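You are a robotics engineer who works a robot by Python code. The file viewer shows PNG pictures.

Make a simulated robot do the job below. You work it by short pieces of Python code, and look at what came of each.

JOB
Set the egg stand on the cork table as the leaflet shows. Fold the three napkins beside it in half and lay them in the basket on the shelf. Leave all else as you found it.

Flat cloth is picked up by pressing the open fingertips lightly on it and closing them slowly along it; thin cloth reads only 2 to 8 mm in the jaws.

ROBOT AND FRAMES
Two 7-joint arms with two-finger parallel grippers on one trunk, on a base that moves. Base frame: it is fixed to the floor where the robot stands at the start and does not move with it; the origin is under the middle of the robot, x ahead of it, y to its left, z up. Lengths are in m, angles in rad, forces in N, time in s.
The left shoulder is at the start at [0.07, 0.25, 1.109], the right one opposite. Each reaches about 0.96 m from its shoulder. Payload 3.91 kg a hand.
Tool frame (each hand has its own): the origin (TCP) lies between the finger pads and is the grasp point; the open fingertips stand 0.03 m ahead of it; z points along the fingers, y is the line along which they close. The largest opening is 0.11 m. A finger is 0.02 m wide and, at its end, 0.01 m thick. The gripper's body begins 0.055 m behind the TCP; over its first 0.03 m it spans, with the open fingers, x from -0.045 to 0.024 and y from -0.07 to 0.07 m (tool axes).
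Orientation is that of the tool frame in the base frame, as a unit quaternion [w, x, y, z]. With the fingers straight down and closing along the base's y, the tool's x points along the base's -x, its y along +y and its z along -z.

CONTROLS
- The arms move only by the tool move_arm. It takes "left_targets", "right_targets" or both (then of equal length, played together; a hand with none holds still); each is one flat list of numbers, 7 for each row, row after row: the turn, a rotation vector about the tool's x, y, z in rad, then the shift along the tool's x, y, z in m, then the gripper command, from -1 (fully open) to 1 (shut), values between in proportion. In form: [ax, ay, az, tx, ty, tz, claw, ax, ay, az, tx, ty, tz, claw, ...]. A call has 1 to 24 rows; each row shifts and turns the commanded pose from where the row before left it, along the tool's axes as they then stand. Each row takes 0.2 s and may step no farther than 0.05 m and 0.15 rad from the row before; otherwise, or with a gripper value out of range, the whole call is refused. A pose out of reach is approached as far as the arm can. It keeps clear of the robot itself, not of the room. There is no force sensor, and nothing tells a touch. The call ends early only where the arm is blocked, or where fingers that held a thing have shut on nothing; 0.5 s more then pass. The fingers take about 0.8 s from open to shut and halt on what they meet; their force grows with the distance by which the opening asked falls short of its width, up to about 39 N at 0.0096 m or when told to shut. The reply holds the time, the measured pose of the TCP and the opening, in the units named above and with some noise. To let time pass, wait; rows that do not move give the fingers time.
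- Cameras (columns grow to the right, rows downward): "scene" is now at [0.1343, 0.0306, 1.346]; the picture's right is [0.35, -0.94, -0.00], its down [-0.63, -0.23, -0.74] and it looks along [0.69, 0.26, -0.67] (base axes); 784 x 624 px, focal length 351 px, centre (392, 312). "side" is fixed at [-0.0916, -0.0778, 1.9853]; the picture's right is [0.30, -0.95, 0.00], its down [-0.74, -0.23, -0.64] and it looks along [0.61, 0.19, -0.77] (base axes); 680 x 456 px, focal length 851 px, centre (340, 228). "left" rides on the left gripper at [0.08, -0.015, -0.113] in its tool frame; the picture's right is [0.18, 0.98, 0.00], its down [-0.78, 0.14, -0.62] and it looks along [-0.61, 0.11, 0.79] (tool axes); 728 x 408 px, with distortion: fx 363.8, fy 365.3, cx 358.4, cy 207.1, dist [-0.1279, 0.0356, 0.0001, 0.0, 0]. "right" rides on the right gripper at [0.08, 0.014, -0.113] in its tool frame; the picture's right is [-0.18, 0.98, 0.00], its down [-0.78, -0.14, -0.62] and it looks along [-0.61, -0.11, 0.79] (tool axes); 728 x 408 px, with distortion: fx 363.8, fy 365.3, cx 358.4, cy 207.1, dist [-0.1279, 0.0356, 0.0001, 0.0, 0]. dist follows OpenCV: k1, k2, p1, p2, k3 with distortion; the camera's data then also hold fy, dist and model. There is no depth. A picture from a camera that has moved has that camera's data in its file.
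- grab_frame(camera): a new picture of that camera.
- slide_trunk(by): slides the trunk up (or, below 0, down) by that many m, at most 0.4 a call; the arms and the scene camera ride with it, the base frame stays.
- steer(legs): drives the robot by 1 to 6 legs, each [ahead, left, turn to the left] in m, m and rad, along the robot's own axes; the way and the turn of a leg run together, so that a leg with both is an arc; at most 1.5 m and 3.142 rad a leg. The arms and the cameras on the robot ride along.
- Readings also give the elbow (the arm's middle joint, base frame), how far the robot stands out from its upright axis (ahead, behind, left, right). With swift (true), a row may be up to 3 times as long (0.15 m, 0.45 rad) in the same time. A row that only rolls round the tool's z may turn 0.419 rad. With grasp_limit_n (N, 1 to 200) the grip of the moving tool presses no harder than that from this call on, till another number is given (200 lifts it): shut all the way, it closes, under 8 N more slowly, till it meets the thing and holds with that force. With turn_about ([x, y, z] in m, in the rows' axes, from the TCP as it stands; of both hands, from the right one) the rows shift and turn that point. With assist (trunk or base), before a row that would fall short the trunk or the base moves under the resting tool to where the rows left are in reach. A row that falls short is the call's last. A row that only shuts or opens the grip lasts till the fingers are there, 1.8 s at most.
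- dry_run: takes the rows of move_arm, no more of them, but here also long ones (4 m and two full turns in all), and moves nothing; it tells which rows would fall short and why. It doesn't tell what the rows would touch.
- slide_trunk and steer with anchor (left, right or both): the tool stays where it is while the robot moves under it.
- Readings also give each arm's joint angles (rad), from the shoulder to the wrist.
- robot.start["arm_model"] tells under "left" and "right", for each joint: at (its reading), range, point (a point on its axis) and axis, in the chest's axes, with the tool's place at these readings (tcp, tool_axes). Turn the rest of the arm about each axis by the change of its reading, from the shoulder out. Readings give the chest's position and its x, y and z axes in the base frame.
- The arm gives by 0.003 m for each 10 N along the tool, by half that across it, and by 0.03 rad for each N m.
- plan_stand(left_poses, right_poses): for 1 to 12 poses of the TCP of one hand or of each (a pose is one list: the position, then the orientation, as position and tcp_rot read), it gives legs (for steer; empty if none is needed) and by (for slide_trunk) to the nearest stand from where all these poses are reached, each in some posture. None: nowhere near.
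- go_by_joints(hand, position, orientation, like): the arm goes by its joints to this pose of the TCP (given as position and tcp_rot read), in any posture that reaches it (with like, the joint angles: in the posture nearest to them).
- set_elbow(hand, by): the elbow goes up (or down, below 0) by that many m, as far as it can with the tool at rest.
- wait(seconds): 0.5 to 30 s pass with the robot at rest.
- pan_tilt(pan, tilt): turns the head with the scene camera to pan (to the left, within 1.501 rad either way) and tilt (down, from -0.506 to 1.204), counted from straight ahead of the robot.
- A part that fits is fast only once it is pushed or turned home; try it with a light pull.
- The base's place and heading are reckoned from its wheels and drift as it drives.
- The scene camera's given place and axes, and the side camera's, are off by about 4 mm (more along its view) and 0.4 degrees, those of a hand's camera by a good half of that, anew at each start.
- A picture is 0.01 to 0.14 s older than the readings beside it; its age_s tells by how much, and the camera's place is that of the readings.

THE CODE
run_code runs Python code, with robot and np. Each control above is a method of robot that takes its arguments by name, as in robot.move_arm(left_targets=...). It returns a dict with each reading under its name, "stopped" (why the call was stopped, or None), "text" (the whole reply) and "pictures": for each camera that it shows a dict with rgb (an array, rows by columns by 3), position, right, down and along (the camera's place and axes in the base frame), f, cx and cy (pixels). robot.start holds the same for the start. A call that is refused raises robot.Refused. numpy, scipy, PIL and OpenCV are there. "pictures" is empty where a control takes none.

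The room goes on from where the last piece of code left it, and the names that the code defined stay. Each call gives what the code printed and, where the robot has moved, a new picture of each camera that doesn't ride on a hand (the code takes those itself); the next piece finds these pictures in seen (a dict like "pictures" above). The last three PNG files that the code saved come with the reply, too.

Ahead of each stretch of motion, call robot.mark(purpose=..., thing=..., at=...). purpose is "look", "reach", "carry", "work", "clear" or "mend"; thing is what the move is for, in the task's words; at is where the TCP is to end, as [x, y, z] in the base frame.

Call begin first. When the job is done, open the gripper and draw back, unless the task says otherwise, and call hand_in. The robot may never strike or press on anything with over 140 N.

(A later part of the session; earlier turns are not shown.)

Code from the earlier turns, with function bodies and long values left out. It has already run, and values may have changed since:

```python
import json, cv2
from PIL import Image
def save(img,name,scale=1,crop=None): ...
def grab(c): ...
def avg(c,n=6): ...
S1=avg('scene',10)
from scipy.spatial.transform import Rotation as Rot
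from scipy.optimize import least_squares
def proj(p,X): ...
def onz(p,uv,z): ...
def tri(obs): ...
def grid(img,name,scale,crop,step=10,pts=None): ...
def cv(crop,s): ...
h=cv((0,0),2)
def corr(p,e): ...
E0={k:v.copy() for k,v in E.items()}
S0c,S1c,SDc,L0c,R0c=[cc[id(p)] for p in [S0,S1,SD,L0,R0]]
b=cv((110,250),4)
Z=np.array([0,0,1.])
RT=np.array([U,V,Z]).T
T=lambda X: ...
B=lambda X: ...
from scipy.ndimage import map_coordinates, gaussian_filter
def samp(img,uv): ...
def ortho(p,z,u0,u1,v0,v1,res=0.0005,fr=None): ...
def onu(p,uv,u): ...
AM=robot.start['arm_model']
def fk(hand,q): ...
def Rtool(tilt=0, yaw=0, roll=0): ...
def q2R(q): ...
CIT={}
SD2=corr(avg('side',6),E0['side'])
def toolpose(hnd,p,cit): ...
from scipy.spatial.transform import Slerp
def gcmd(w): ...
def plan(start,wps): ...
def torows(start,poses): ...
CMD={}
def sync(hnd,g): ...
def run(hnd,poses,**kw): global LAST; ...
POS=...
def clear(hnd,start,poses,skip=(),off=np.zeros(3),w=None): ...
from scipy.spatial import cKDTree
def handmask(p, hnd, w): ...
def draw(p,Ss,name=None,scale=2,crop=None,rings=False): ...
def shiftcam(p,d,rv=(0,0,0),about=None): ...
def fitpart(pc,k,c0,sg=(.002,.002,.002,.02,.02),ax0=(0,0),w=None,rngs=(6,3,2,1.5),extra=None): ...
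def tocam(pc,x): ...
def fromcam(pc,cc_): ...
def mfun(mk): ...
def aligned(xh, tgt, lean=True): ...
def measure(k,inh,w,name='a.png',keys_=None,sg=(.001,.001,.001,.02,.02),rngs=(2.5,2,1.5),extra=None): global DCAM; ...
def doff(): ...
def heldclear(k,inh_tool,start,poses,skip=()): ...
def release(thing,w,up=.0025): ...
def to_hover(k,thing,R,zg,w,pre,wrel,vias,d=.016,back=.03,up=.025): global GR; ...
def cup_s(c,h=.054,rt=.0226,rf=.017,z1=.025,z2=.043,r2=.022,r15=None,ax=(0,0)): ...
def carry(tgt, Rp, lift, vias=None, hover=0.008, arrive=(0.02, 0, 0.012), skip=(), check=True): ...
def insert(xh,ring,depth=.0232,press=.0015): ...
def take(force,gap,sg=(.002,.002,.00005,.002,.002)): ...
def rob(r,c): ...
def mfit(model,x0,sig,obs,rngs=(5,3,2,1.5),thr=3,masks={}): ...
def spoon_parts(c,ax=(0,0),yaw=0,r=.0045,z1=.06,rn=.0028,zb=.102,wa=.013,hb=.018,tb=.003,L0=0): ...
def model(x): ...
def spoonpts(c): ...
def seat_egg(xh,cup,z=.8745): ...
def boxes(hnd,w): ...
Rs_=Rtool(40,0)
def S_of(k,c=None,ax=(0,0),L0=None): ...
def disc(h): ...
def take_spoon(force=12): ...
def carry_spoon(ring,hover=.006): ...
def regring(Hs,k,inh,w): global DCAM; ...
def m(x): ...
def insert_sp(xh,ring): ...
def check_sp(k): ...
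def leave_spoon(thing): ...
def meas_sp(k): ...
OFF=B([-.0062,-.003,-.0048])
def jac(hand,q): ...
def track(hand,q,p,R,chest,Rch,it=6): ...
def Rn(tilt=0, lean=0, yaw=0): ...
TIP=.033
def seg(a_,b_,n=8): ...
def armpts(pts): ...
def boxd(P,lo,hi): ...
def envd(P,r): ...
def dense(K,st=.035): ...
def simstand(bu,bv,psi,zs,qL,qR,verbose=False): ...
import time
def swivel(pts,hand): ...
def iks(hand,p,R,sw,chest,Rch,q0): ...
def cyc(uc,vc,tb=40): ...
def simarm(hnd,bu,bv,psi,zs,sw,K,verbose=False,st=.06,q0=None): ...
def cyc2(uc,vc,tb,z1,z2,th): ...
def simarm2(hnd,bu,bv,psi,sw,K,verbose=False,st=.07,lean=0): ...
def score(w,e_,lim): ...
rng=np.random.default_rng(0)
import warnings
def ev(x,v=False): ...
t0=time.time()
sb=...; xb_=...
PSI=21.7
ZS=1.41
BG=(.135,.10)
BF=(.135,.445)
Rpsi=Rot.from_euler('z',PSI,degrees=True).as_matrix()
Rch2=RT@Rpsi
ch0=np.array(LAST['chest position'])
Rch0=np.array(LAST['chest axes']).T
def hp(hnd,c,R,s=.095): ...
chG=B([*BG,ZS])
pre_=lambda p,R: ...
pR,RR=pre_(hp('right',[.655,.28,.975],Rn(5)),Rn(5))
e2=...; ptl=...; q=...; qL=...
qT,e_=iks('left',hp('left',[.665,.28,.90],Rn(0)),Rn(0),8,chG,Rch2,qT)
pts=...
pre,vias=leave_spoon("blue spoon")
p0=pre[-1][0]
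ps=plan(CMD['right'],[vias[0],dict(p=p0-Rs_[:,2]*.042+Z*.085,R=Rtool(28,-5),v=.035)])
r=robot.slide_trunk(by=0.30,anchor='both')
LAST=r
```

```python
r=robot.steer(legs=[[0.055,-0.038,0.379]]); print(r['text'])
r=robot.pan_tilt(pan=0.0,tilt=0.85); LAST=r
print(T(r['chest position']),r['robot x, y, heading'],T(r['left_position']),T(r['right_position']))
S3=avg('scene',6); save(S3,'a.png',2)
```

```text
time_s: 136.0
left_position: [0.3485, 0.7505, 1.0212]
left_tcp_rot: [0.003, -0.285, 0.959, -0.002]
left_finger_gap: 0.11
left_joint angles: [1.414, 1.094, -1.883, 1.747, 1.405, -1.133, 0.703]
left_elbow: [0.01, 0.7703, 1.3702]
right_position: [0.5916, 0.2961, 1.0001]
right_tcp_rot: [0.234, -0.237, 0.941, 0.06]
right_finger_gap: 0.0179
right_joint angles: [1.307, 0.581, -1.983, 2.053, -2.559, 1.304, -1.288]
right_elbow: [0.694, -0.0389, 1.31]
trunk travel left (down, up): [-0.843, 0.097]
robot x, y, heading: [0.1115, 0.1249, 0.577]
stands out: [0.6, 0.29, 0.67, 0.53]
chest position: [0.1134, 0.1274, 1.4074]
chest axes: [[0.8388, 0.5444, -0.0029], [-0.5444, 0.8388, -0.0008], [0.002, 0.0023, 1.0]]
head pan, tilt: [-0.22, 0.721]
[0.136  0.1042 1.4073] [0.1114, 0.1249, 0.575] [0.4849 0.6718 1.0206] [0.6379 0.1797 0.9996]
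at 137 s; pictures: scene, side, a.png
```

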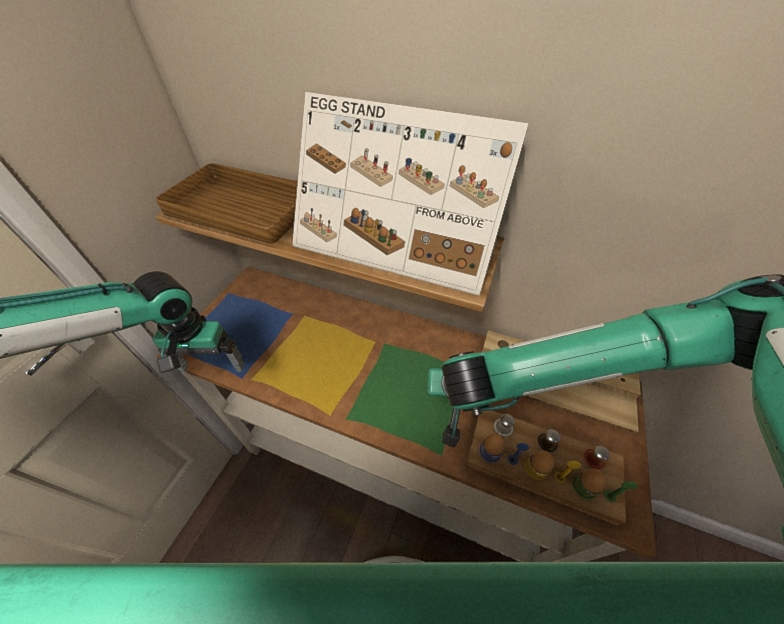

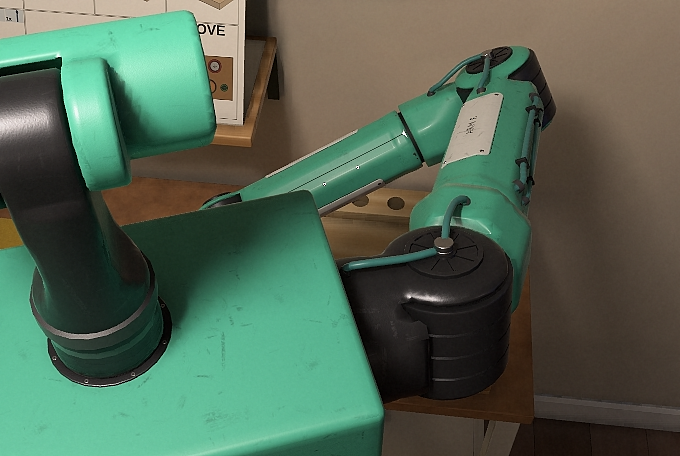

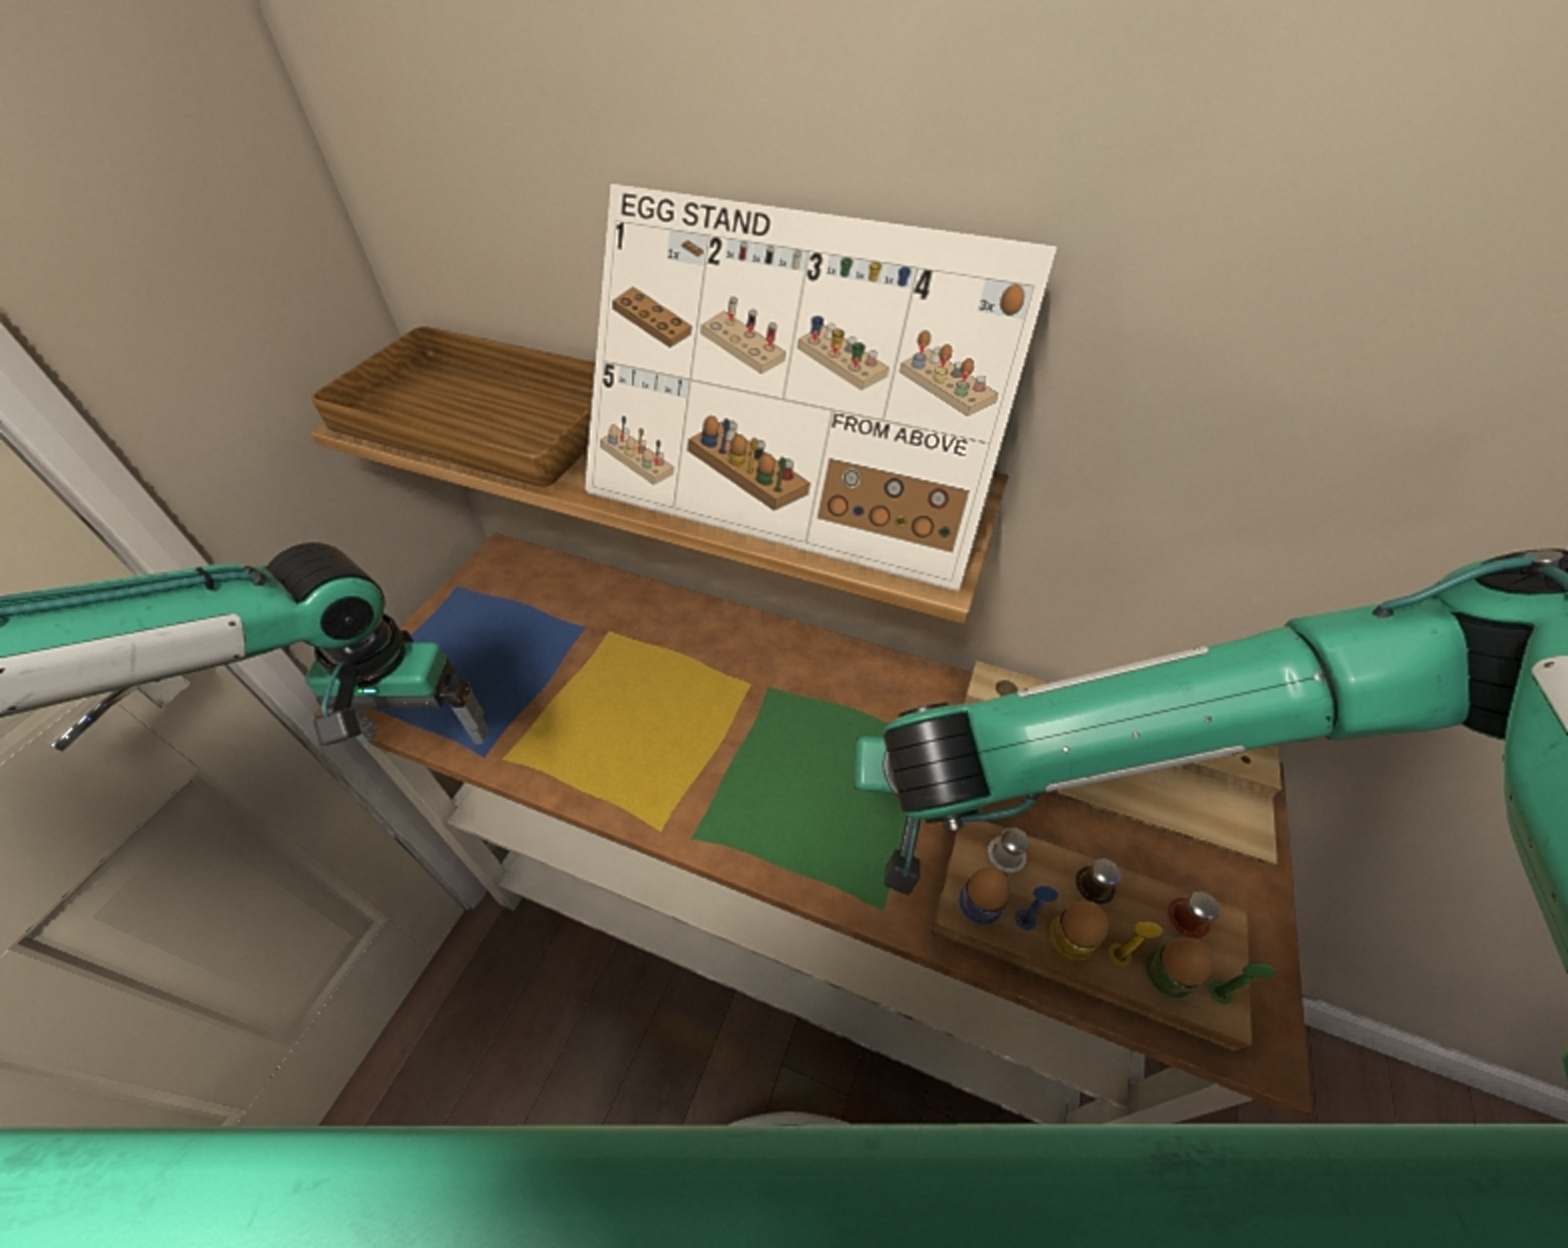

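```python
S3c=corr(S3,E0['scene'])
grid(S3,'a.png',8,(145,150,315,260)); grid(S3,'b.png',7,(455,400,665,560)); grid(S1,'c.png',10,(165,258,305,320))
known={'shelfFRtop':[.7434,.1603,1.1363],'leafFR':[.7601,.1723,1.1435],'gFL':[.564,.406,.796],'gFR':[.5662,.1551,.796],'gBL':[.8131,.4038,.797],'tabFR':[.5363,-.2949,.795],'cFL':[.564,.0983,.829],'cFR':[.5635,-.2242,.829]}
obs3={'shelfFRtop':h(968,607),'leafFR':h(960,589),'gFL':h(693,838),'gFR':h(884,909),'gBL':h(768,688),'tabFR':h(1310,1110),'cFL':h(936,921),'cFR':h(1251,1044)}
for k in known: print(k,np.round(proj(S3c,B(known[k]))[0]-obs3[k],1))
```

```text
shelfFRtop [2.6 1.8]
leafFR [3.1 0.6]
gFL [ 0.4 -0.4]
gFR [1.6 1.6]
gBL [ 2.1 -0.1]
tabFR [4.6 3.5]
cFL [1.5 1.2]
cFR [3.  2.7]
at 137 s; pictures: a.png, b.png, c.png
```

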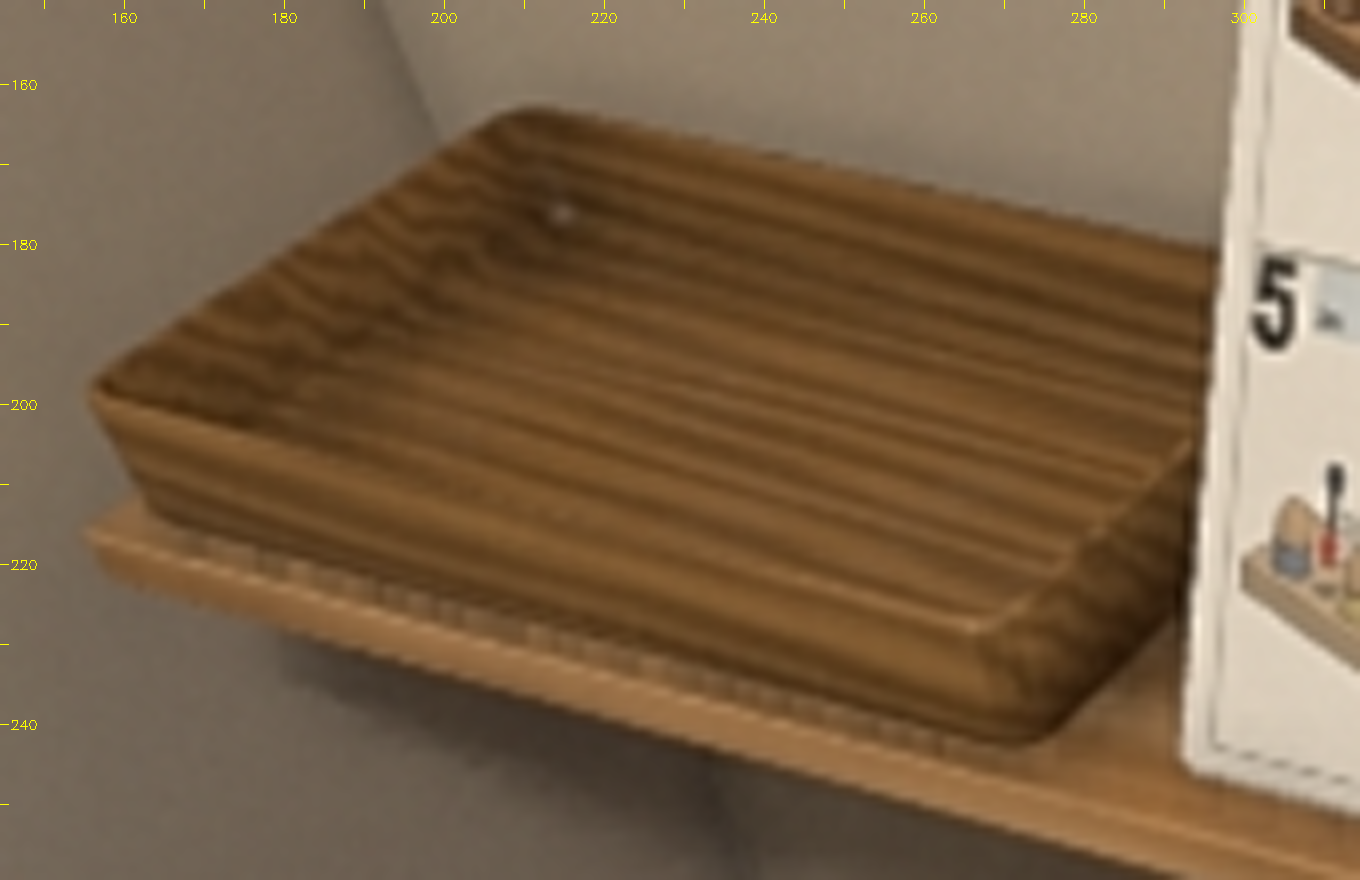

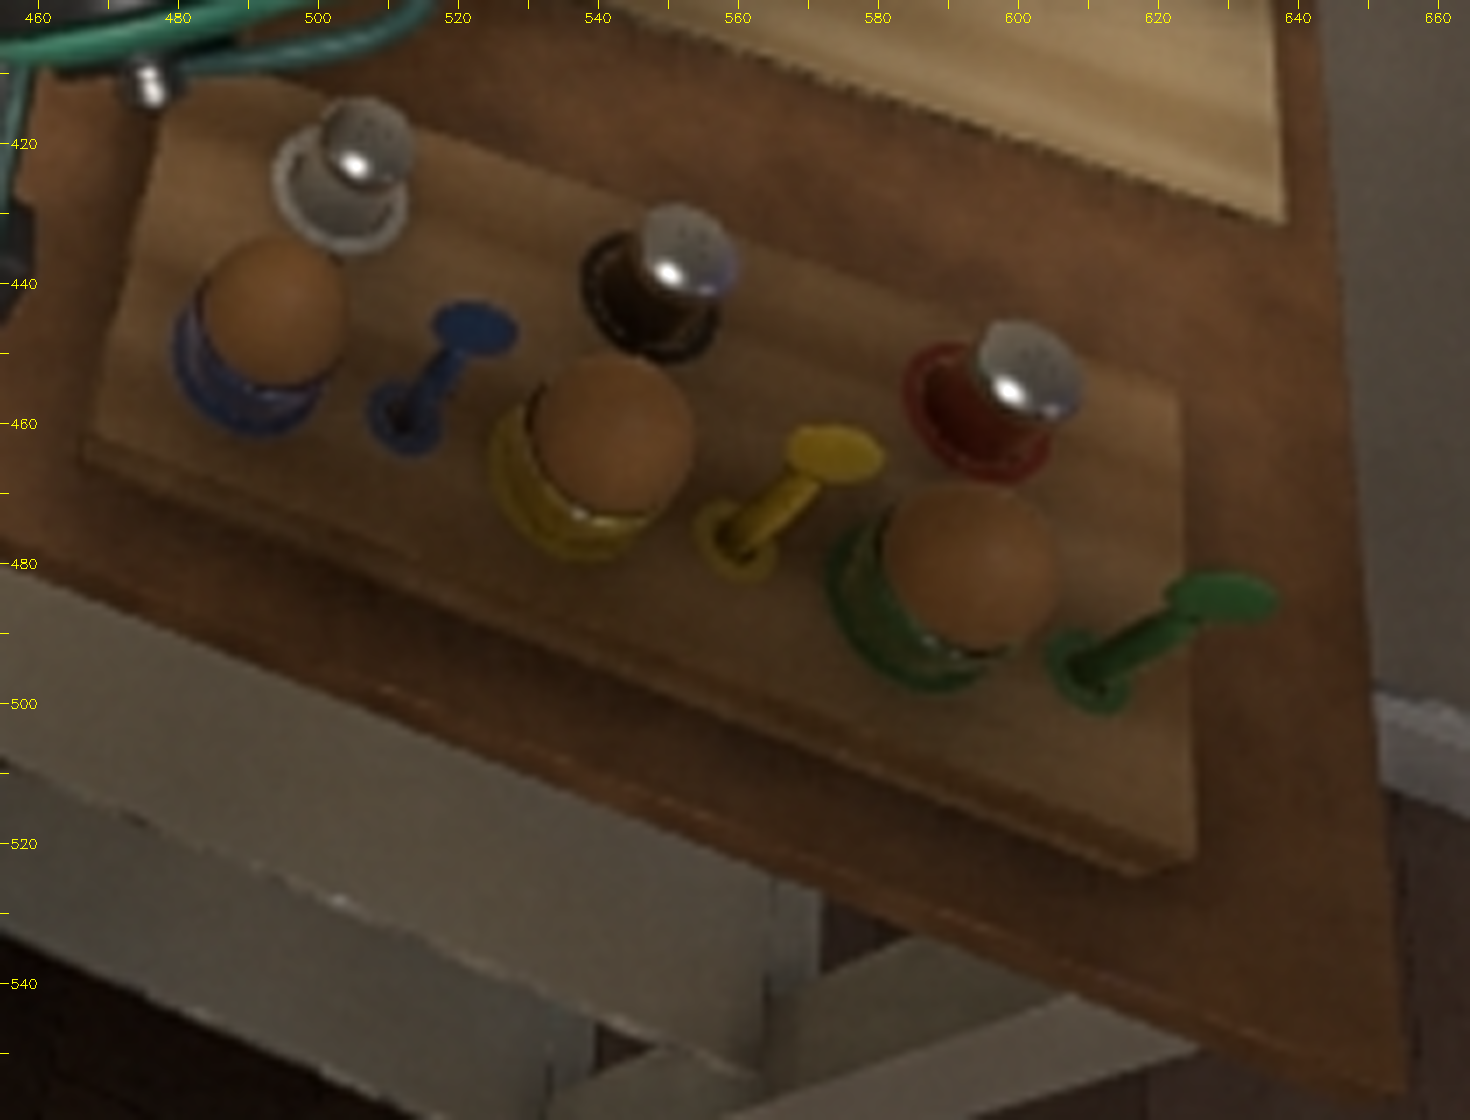

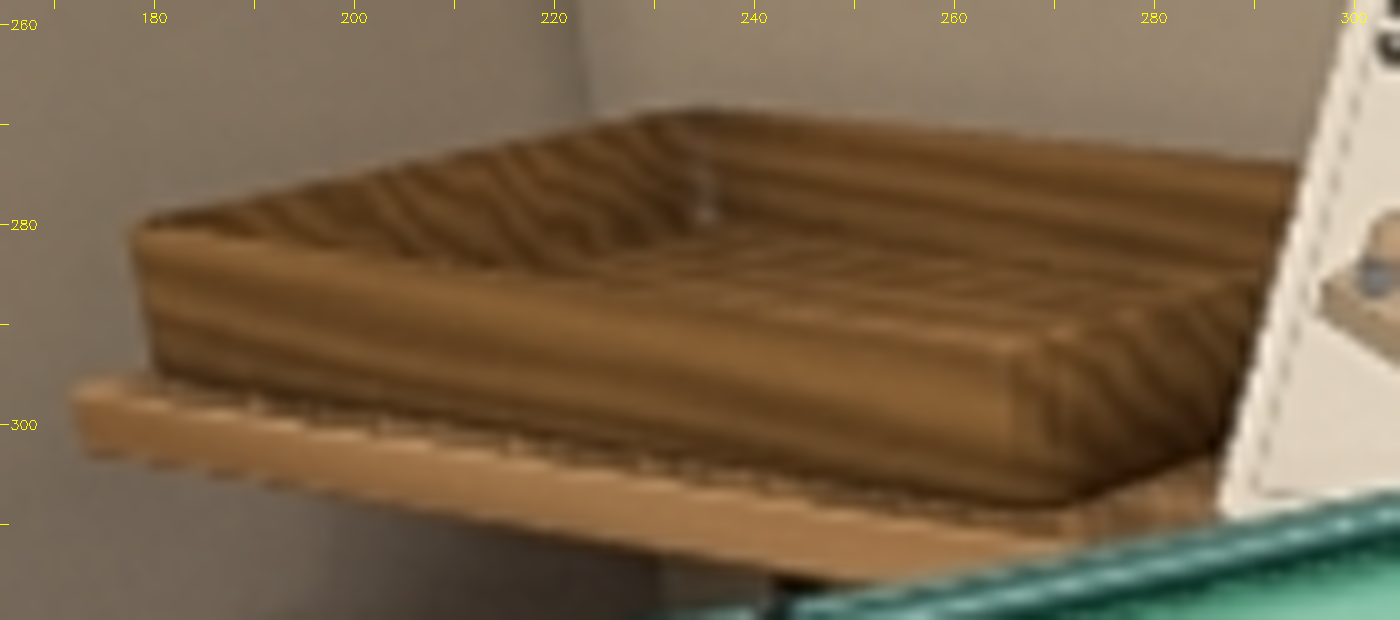

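```python
bb=cv((455,400),7)
known.update({'sBring':[.6034,.0055,.829],'sYring':[.6034,-.0954,.829],'sGring':[.6034,-.1963,.829]})
obs3.update({'sBring':bb(404,417),'sYring':bb(735,541),'sGring':bb(1089,672),'cFR':bb(1197,853),'cFL':bb(91,429),'tabFR':bb(1404,1092)})
def regpts(p,known,obs,sg=(.01,.01,.003,.004,.004,.015)):
    sg=np.array(sg); f=lambda y:np.r_[np.concatenate([(proj(shiftcam(p,y[:3]*sg[:3],y[3:]*sg[3:]),B(known[k]))[0]-obs[k])/.7 for k in obs]),y]
    s=least_squares(f,np.zeros(6)); d=s.x*sg; print('reg',d,'res',np.round(s.fun[:-6]*.7,1)); return shiftcam(p,d[:3],d[3:]),d
S3r,d3=regpts(S3c,known,obs3)
a=cv((145,150),8); c=cv((165,258),10)
for k,(p3,p1) in {'rimFL':(a(88,385),c(130,232)),'rimFR':(a(975,630),c(1022,347)),'rimBL':(a(528,104),c(690,108)),'shelfFL':(a(84,535),c(72,398)),'botFR':(a(1030,745),c(1060,507)),'leafFL':(a(1183,768),c(1218,518))}.items():
    Xk,res=tri([(S3r,p3),(S1c,p1)]); print(k,T(Xk),np.array(res).tolist())
for k,(p3,p1) in {'leafTL':(h(611,184),(317,194)),'leafTR':(h(1056,247),(487.3,191.7)),'tabBL':(h(497,534),b(548,498)),'blueBL':(h(456,587),b(429,575))}.items():
    Xk,res=tri([(S3r,p3),(S1c,p1)]); print(k,T(Xk),np.array(res).tolist())
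print('wall corner',onu(S3r,h(262,5),.972),onu(S3r,a(440,135),.972),onu(S3r,h(482,530),.972))
for nm,uv in {'front rim':a(500,500),'back rim':a(1200,243),'left rim':a(300,252),'right rim':a(1185,445)}.items(): print(nm,T(onz(S3r,uv,1.178)))
print('door bottom',T(onz(S3r,h(400,1010),0.0)),'frame foot',T(onz(S3r,h(480,905),0.0)),T(onz(S3r,h(468,910),0.0)))
```

```text
reg [-0.0034 -0.0026  0.0015 -0.0001 -0.0022 -0.0056] res [-0.1  1.   0.3  0.  -1.  -0.7 -0.2  0.6  0.3 -0.3  1.  -0.6 -0.2 -0.7 -0.3  0.2  0.1 -0.1  0.  -0.1 -0.1  0.1]
rimFL [0.7548 0.9686 1.1809] [[0.6, -0.1], [-0.6, 0.0]]
rimFR [0.7479 0.6431 1.1827] [[1.3, -0.3], [-1.2, 0.1]]
rimBL [0.9428 0.9635 1.1843] [[0.2, -0.0], [-0.2, 0.0]]
shelfFL [0.7369 0.9805 1.1367] [[0.8, -0.2], [-0.8, 0.0]]
botFR [0.7511 0.6398 1.1427] [[1.2, -0.3], [-1.2, 0.1]]
leafFL [0.7552 0.5932 1.1447] [[0.6, -0.2], [-0.6, 0.1]]
leafTL [0.9089 0.5964 1.4053] [[0.7, -0.2], [-0.6, 0.1]]
leafTR [0.9118 0.1742 1.4045] [[0.5, -0.1], [-0.3, 0.1]]
tabBL [0.9435 0.9775 0.8039] [[1.0, -0.3], [-1.1, 0.1]]
blueBL [0.8077 0.9605 0.8038] [[0.4, -0.1], [-0.4, 0.1]]
wall corner [0.972  1.0457 1.5083] [0.972  1.0485 1.1446] [0.972  1.0515 0.7652]
front rim [0.7536 0.8153 1.178 ]
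back rim [0.9556 0.7068 1.178 ]
left rim [0.8435 0.9738 1.178 ]
right rim [0.8516 0.6467 1.178 ]
door bottom [0.2919 1.0378 0.    ] frame foot [0.532  1.0199 0.    ] [0.5126 1.0382 0.    ]
at 137 s; pictures: none, as the robot has not moved
```

```python
HANDS=('left','right')
def run2(PL,PR,quiet=False,**kw):
    global LAST
    assert len(PL)==len(PR)
    for i in range(0,len(PL),24):
        ch={'left':PL[i:i+24],'right':PR[i:i+24]}
        r=robot.move_arm(**{h_+'_targets':[float(v) for row in torows(CMD[h_],ch[h_]) for v in row] for h_ in HANDS},**kw); LAST=r
        print(len(ch['left']),'rows t=',r['time_s'],'stop=',r['stopped'])
        for h_ in HANDS:
            CMD[h_]=ch[h_][-1]; e=np.array(r[h_+'_position'])-CMD[h_][0]; er=Rot.from_matrix(q2R(r[h_+'_tcp_rot'])@CMD[h_][1].T).as_rotvec()
            print(f"  {h_[0]} pos={T(r[h_+'_position'])} err={np.round(T(e)*1000,1)} rot={np.round(T(er),3)} gap={r[h_+'_finger_gap']} elbow={np.round(T(r[h_+'_elbow']),2)} q={np.round(r[h_+'_joint angles'],2)}")
        if r['stopped']: print(r['text']); raise RuntimeError('stopped')
    return r
def stretch(start,ps,n):
    if len(ps)==n: return ps
    A=[start]+ps; t=np.linspace(0,len(ps),n+1)[1:]; sl=Slerp(range(len(A)),Rot.from_matrix([a_[1] for a_ in A]))
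    return [(np.array([np.interp(x,range(len(A)),[a_[0][j] for a_ in A]) for j in range(3)]),sl(x).as_matrix(),float(np.interp(x,range(len(A)),[a_[2] for a_ in A]))) for x in t]
def handpts(hnd,pose):
    P=[]
    for lo,hi in boxes(hnd,(1-pose[2])*.055):
        g=np.meshgrid(*[np.linspace(lo[j],hi[j],max(2,int((hi[j]-lo[j])/.015)+1)) for j in range(3)]); P.append(np.stack([x.ravel() for x in g],1))
    return np.vstack(P)@pose[1].T+pose[0]
_boxes=boxes
def boxes(hnd,w):
    bs=_boxes(hnd,w).copy(); bs[5]=[(-.046,-.046,-.24),(.046,.046,-.12)]; bs[6,1,0]=.118; return bs
def basket_d(P):
    return np.min([boxd(P,(.752,.643,1.137),(.760,.97,1.182)),boxd(P,(.945,.643,1.137),(.953,.97,1.182)),boxd(P,(.752,.643,1.137),(.953,.651,1.182)),boxd(P,(.752,.962,1.137),(.953,.97,1.182))],0)
OFFW=np.array([-.004,-.006,-.003])
def check2(PL,PR,sim=True):
    res={}; ch=np.array(LAST['chest position']); Rch=np.array(LAST['chest axes']).T
    q={h_:np.array(LAST[h_+'_joint angles']) for h_ in HANDS}; lim={h_:np.full(7,9.) for h_ in HANDS}; err=0
    for pl,pr in zip(PL,PR):
        HP={'left':T(handpts('left',pl))+OFFW,'right':T(handpts('right',pr))+OFFW}
        res['hands']=min(res.get('hands',9),cKDTree(HP['left']).query(HP['right'])[0].min())
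        for h_,ps in(('left',pl),('right',pr)):
            d=envd(HP[h_],0); d['basket']=basket_d(HP[h_]).min()
            for k,v in d.items(): res[h_[0]+'H-'+k]=min(res.get(h_[0]+'H-'+k,9),v)
            q[h_],e_,pts=track(h_,q[h_],ps[0],ps[1],ch,Rch); err=max(err,e_); rg=np.array(AM[h_]['range']); lim[h_]=np.minimum(lim[h_],np.minimum(q[h_]-rg[:,0],rg[:,1]-q[h_])); P,r_=armpts(pts)
            for k,v in envd(P[:-1]+OFFW,r_[:-1]).items(): res[h_[0]+'A-'+k]=min(res.get(h_[0]+'A-'+k,9),v)
    print(len(PL),'rows; clear mm',{k:round(float(v)*1000) for k,v in res.items() if v<.06},'err',round(err,4),'limits',{h_:(int(l.argmin())+1,round(float(l.min()),2)) for h_,l in lim.items()})
    return res
def dry2(PL,PR):
    print(robot.dry_run(left_targets=[float(v) for r_ in torows(CMD['left'],PL[:24]) for v in r_],right_targets=[float(v) for r_ in torows(CMD['right'],PR[:24]) for v in r_])['text'])
sync('left',-1); sync('right',gcmd(.018))
W0=.05
cH=np.array([.67,.28,.885])-OFFW
PL=plan(CMD['left'],[dict(p=hp('left',cH+[-.03,.04,.06],Rn(0)),R=Rn(0,0,15),g=gcmd(W0),r=.04),dict(p=hp('left',cH,Rn(0)),R=Rn(0))])
PR=plan(CMD['right'],[dict(p=hp('right',cH+[-.025,0,.06],Rn(0)),R=Rn(0,0,15),g=gcmd(W0),r=.03),dict(p=hp('right',cH,Rn(0)),R=Rn(0))])
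n=max(len(PL),len(PR)); PL=stretch(CMD['left'],PL,n); PR=stretch(CMD['right'],PR,n)
check2(PL,PR); dry2(PL,PR)
```

```text
17 rows; clear mm {'hands': 27, 'lH-shelf': 26, 'lH-leaf': 44, 'lA-shelf': 52, 'rH-shelf': 26, 'rH-stand': 57, 'rH-leaf': 44, 'rA-shelf': 25, 'rA-leaf': 48} err 0.0002 limits {'left': (3, 0.62), 'right': (5, 0.33)}
every row is in reach
at 137 s; pictures: scene, side
```

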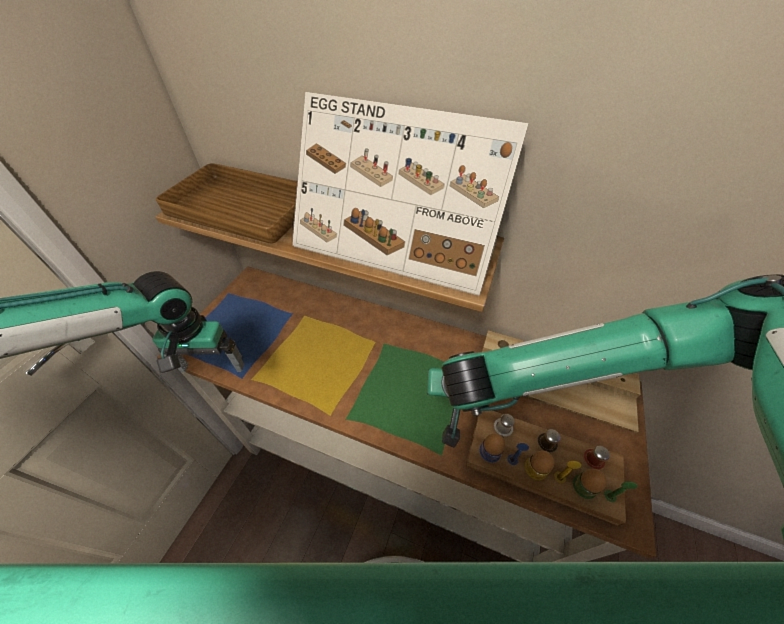

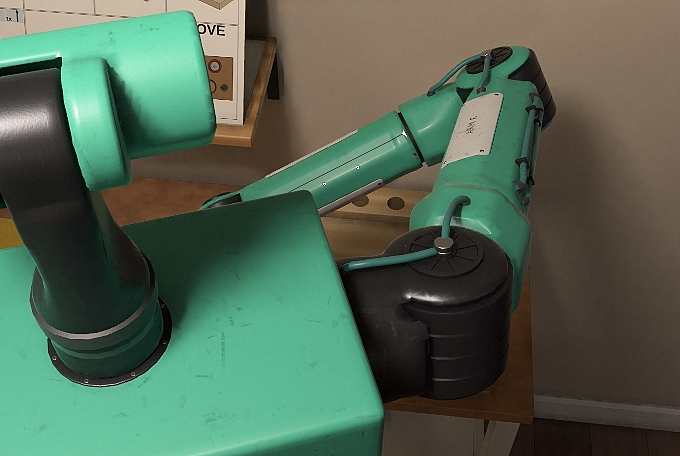

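```python
cH=np.array([.662,.28,.885])-OFFW
PL=plan(CMD['left'],[dict(p=hp('left',cH+[-.025,.04,.06],Rn(0)),R=Rn(0,0,15),g=gcmd(W0),r=.04),dict(p=hp('left',cH,Rn(0)),R=Rn(0))])
PR=plan(CMD['right'],[dict(p=hp('right',cH+[-.02,0,.06],Rn(0)),R=Rn(0,0,15),g=gcmd(W0),r=.03),dict(p=hp('right',cH,Rn(0)),R=Rn(0))])
n=max(len(PL),len(PR)); PL=stretch(CMD['left'],PL,n); PR=stretch(CMD['right'],PR,n)
check2(PL,PR)
robot.mark(purpose="reach",thing="green napkin",at=hp('left',[.694,.286,.797],Rn(0)).tolist())
run2(PL,PR,grasp_limit_n=200)
ch=np.array(LAST['chest position']); Rch=np.array(LAST['chest axes']).T
for sw in (60,30,15,5):
    qT,e_=iks('left',CMD['left'][0],CMD['left'][1],sw,ch,Rch,np.array([.5,0,-.55,1.2,.1,-1.5,-1.3])); print(sw,np.round(qT,2),T(Rch@fk('left',qT)[2][3]+ch))
HL=avg('left',4); HR=avg('right',4); save(HL,'a.png',2); save(HR,'b.png',2)
```

```text
17 rows; clear mm {'hands': 27, 'lH-shelf': 34, 'lH-leaf': 52, 'lA-shelf': 59, 'rH-shelf': 34, 'rH-stand': 57, 'rH-leaf': 52, 'rA-shelf': 32, 'rA-leaf': 55} err 0.0002 limits {'left': (3, 0.62), 'right': (5, 0.33)}
17 rows t= 141.8 stop= None
  l pos=[0.6656 0.3812 0.9226] err=[-0.4  0.2  1.6] rot=[0.002 0.001 0.001] gap=0.049 elbow=[0.41 0.59 1.29] q=[ 1.29  0.29 -1.94  1.33  1.38 -1.08 -0.81]
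  r pos=[0.6663 0.19   0.9217] err=[ 0.3 -1.   0.7] rot=[-0.001  0.002  0.004] gap=0.049 elbow=[ 0.63 -0.17  1.2 ] q=[ 0.95  0.54 -1.5   1.64 -2.13  1.36 -0.05]
60 [ 0.84  0.28 -1.21  1.31  0.88 -1.49 -1.03] [0.343  0.5572 1.1537]
30 [ 0.59  0.11 -0.74  1.31  0.46 -1.69 -1.29] [0.309  0.4758 1.0831]
15 [ 0.5  -0.01 -0.52  1.31  0.23 -1.75 -1.44] [0.3009 0.4227 1.0639]
5 [ 0.45 -0.1  -0.38  1.31  0.08 -1.77 -1.56] [0.2994 0.3851 1.058 ]
at 142 s; pictures: scene, side, a.png, b.png
```

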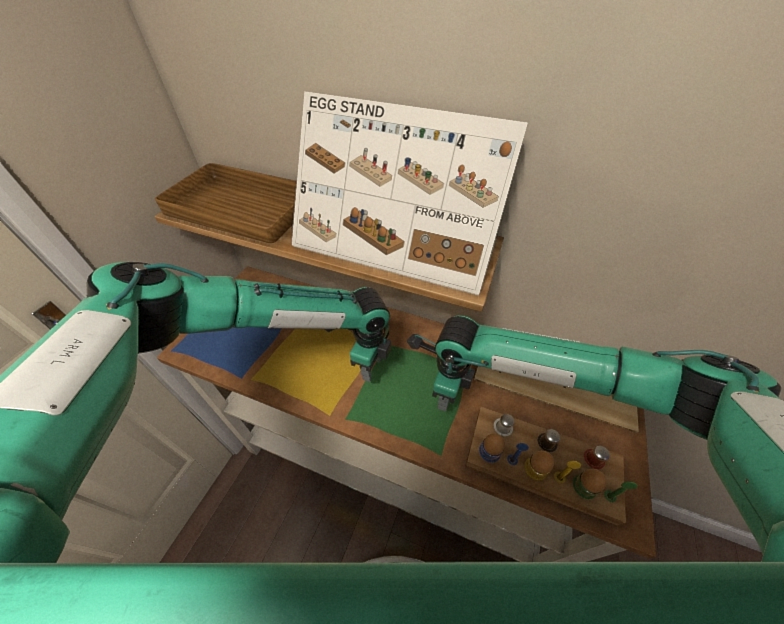

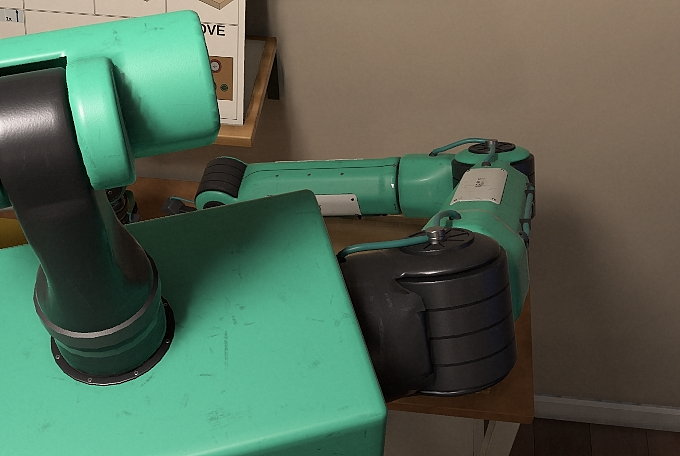

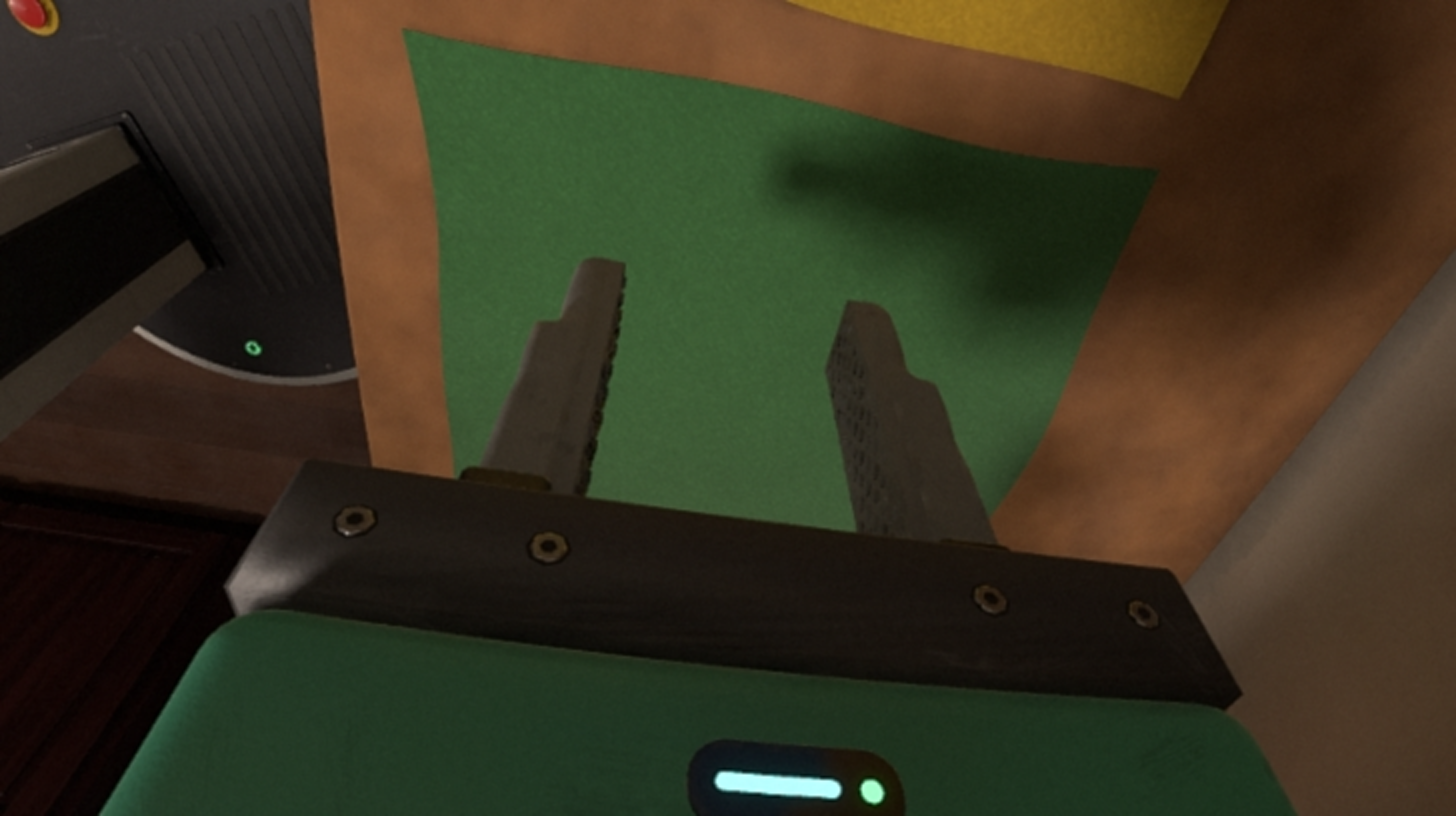

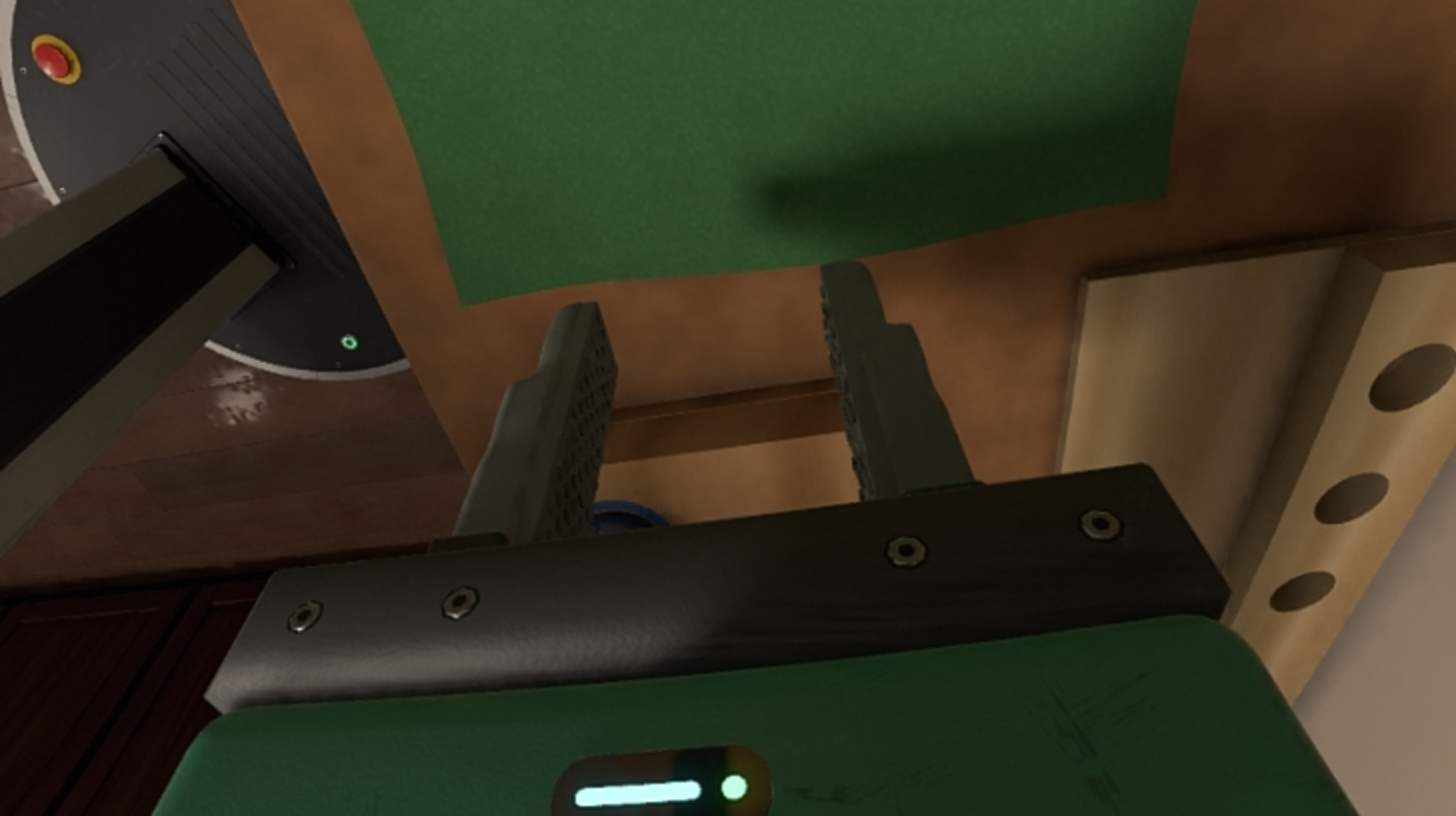

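```python
dz=1.0605-LAST['left_elbow'][2]; r=robot.set_elbow(hand='left',by=float(dz)); LAST=r
print(r['stopped'],r['left_joint angles'],T(r['left_elbow']),T(r['left_position']),swivel(fk('left',np.array(r['left_joint angles']))[2],'left'))
def napmask(p,col):
    hsv=cv2.cvtColor(cv2.GaussianBlur(p['rgb'],(3,3),0),cv2.COLOR_RGB2HSV).astype(int); Hh,S_,V_=hsv[...,0],hsv[...,1],hsv[...,2]
    m={'green':(Hh>35)&(Hh<72)&(S_>60),'yellow':(Hh>=17)&(Hh<=30)&(S_>150),'blue':(Hh>98)&(Hh<125)&(S_>50)}[col]
    return cv2.morphologyEx(m.astype(np.uint8),cv2.MORPH_OPEN,np.ones((3,3),np.uint8))
def orthoview(ps,z,u0,u1,v0,v1,name,res=.0005,marks=[]):
    ims=[]
    for p in ps:
        im=ortho(p,z,u0,u1,v0,v1,res).copy()
        for u in np.arange(np.ceil(u0/.05)*.05,u1,.05): y=int((u1-u)/res); cv2.line(im,(0,y),(10,y),(0,255,255),1); cv2.putText(im,'%.2f'%u,(12,y+4),0,.4,(0,255,255),1)
        for v in np.arange(np.ceil(v0/.05)*.05,v1,.05): x=int((v1-v)/res); cv2.line(im,(x,0),(x,10),(0,255,255),1); cv2.putText(im,'%.2f'%v,(x-14,22),0,.4,(0,255,255),1)
        for u,v in marks: cv2.drawMarker(im,(int((v1-v)/res),int((u1-u)/res)),(255,0,0),0,9,1)
        ims.append(im)
    Image.fromarray(np.hstack(ims)).save(name)
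def edges(p,col,z,vs,uc,vc,side):
    m=dict(p); m['rgb']=np.repeat(napmask(p,col)[...,None]*255,3,2).astype(np.uint8); out=[]
    us=np.arange(uc-.16,uc+.16,.0005)
    for v in vs:
        uv=proj(p,B(np.stack([us,np.full(len(us),v),np.full(len(us),z)],1))); k=samp(m['rgb'].astype(float),uv)[:,0]>127
        k&=(uv[:,1]>0)&(uv[:,1]<270)
        if k.any(): out.append((v,us[k].min(),us[k].max(),us[k].max()-us[k].min(),(us[k].max()+us[k].min())/2))
    vv=np.arange(vc-.16,vc+.16,.0005); sd=[]
    for u in(uc-.08,uc-.04,uc,uc+.04,uc+.08):
        uv=proj(p,B(np.stack([np.full(len(vv),u),vv,np.full(len(vv),z)],1))); k=(samp(m['rgb'].astype(float),uv)[:,0]>127)&(uv[:,1]>0)&(uv[:,1]<225)
        if k.any(): sd.append(vv[k].max() if side>0 else vv[k].min())
    print(np.round(out,4),'side',np.round(sd,4))
HL=corr(avg('left',4),E0['left']); HR=corr(avg('right',4),E0['right'])
edges(HL,'green',.798,[.40,.38,.36,.33,.30,.27],.694,.286,1); edges(HR,'green',.80,[.17,.19,.21,.23],.694,.286,-1)
edges(SD2,'green',.7965,[.395,.375,.355,.325,.295,.265,.225,.205,.185,.165],.69,.28,0) if False else None
orthoview([HL,HR,SD2],.798,.53,.86,.13,.45,'a.png',res=.0006)
def edges_any(p,col,z,vs,uc):
    m=napmask(p,col).astype(float); us=np.arange(uc-.16,uc+.16,.0005); out=[]
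    for v in vs:
        uv=proj(p,B(np.stack([us,np.full(len(us),v),np.full(len(us),z)],1))); k=map_coordinates(m,[uv[:,1],uv[:,0]],order=1)>.5
        if k.any(): out.append((v,us[k].min(),us[k].max(),us[k].max()-us[k].min(),(us[k].max()+us[k].min())/2))
    print(np.round(out,4))
edges_any(SD2,'green',.7965,[.395,.375,.355,.325,.295,.265,.225,.205,.185,.165],.69)
```

```text
None [0.501, 0.005, -0.546, 1.33, 0.258, -1.759, -1.415] [0.298  0.4296 1.065 ] [0.6647 0.3801 0.9222] 16.73156375851031
[[0.4    0.5595 0.803  0.2435 0.6812]
 [0.38   0.563  0.804  0.241  0.6835]
 [0.36   0.5655 0.806  0.2405 0.6857]
 [0.33   0.566  0.81   0.244  0.688 ]
 [0.3    0.5655 0.8125 0.247  0.689 ]
 [0.27   0.5665 0.8105 0.244  0.6885]] side [0.414  0.415  0.414  0.4125 0.4145]
[[0.17   0.5675 0.817  0.2495 0.6922]
 [0.19   0.5695 0.816  0.2465 0.6927]
 [0.21   0.572  0.817  0.245  0.6945]
 [0.23   0.5725 0.754  0.1815 0.6632]] side [0.161  0.1575 0.1545 0.1555 0.1595]
[[0.395  0.565  0.816  0.251  0.6905]
 [0.375  0.569  0.816  0.247  0.6925]
 [0.355  0.5715 0.817  0.2455 0.6942]
 [0.325  0.573  0.822  0.249  0.6975]
 [0.295  0.571  0.823  0.252  0.697 ]
 [0.265  0.5705 0.8235 0.253  0.697 ]
 [0.225  0.5735 0.82   0.2465 0.6967]
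 [0.205  0.572  0.8175 0.2455 0.6947]
 [0.185  0.5705 0.8175 0.247  0.694 ]
 [0.165  0.5675 0.8175 0.25   0.6925]]
at 144 s; pictures: scene, side, a.png
```

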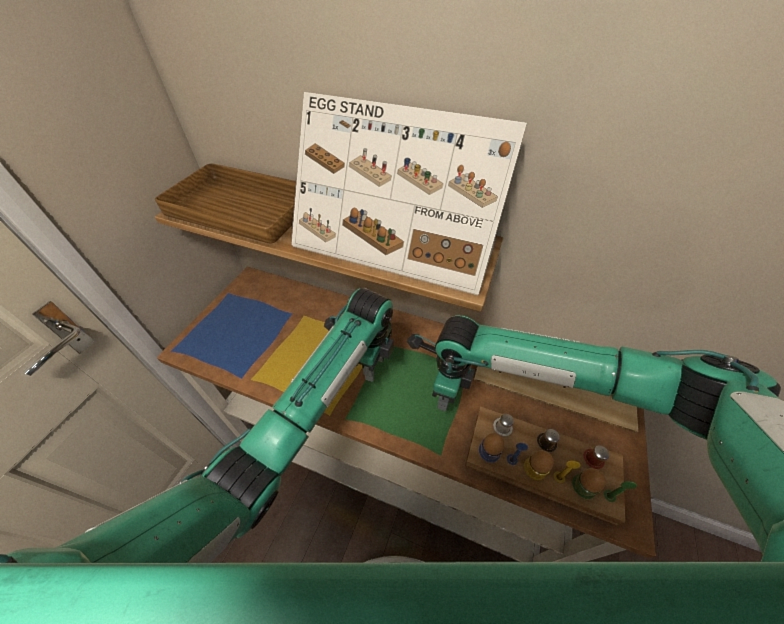

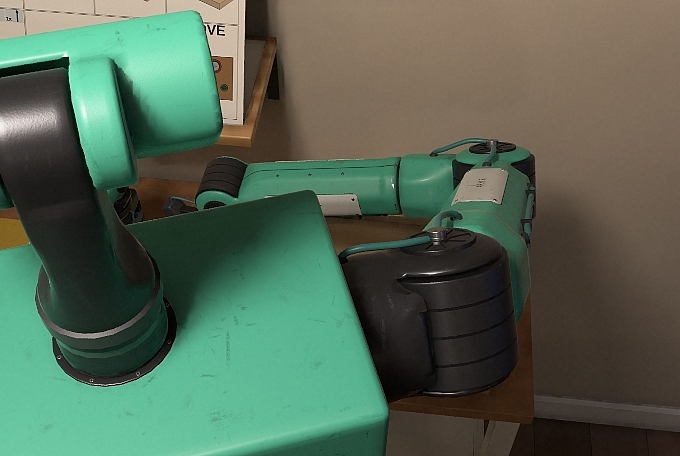

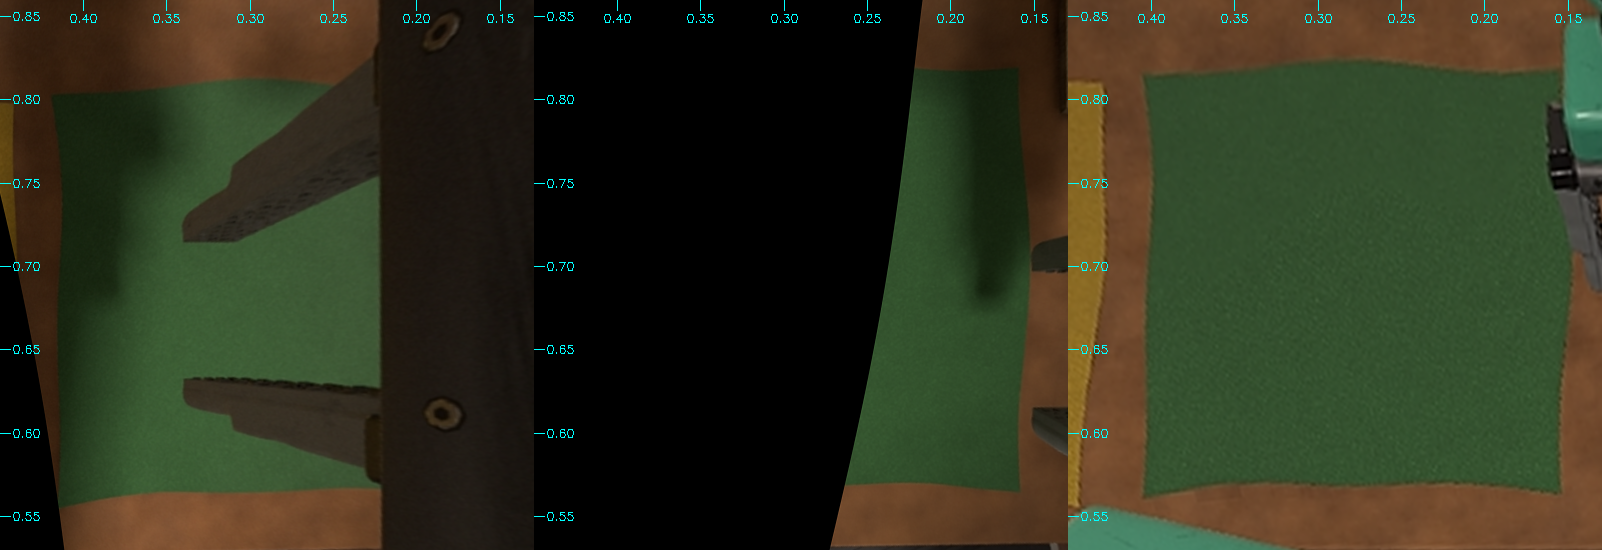

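```python
def zerr(n=6):
    out={}
    for h_ in HANDS:
        P=[toolpose(h_,grab(h_),CIT)[0] for _ in range(n)]; out[h_]=T(np.mean(P,0)-CMD[h_][0])*1000
    return out
print('free',zerr())
tg={'left':B([.688,.382,.8275]),'right':B([.6936,.188,.8355])}
PP={h_:plan(CMD[h_],[dict(p=tg[h_]+Z*.03,R=Rn(0),v=.03,r=.015),dict(p=tg[h_],v=.012)]) for h_ in HANDS}; n=max(len(v) for v in PP.values())
PL,PR=[stretch(CMD[h_],PP[h_],n) for h_ in HANDS]; check2(PL,PR)
run2(PL,PR); print(zerr())
def both(name='a.png',sc=2,crop=(100,0,628,290)):
    ims=[cv2.resize(avg(h_,2)['rgb'][crop[1]:crop[3],crop[0]:crop[2]],None,fx=sc,fy=sc,interpolation=cv2.INTER_CUBIC) for h_ in HANDS]
    Image.fromarray(np.vstack(ims)).save(name)
both()
```

```text
free {'left': array([-1.0298, -0.1964,  1.5515]), 'right': array([ 1.2724, -1.4398,  0.6783])}
6 rows; clear mm {'hands': 27, 'lH-shelf': 20, 'lH-table': 0, 'lH-leaf': 44, 'rH-shelf': 16, 'rH-stand': 37, 'rH-table': 4, 'rH-leaf': 39, 'rA-shelf': 25, 'rA-leaf': 53} err 0.0002 limits {'left': (6, 0.3), 'right': (6, 0.67)}
6 rows t= 146.1 stop= None
  l pos=[0.6871 0.3815 0.8291] err=[-0.9 -0.5  1.6] rot=[0.006 0.002 0.001] gap=0.049 elbow=[0.32 0.42 1.08] q=[ 0.55 -0.04 -0.57  0.99  0.25 -1.48 -1.45]
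  r pos=[0.6941 0.1873 0.836 ] err=[ 0.5 -0.7  0.5] rot=[-0.001  0.002  0.004] gap=0.049 elbow=[ 0.61 -0.15  1.17] q=[ 0.87  0.46 -1.53  1.37 -2.15  1.2  -0.18]
{'left': array([-0.7267,  0.1421,  1.7546]), 'right': array([ 0.9812, -0.4875,  0.5357])}
at 146 s; pictures: scene, side, a.png
```

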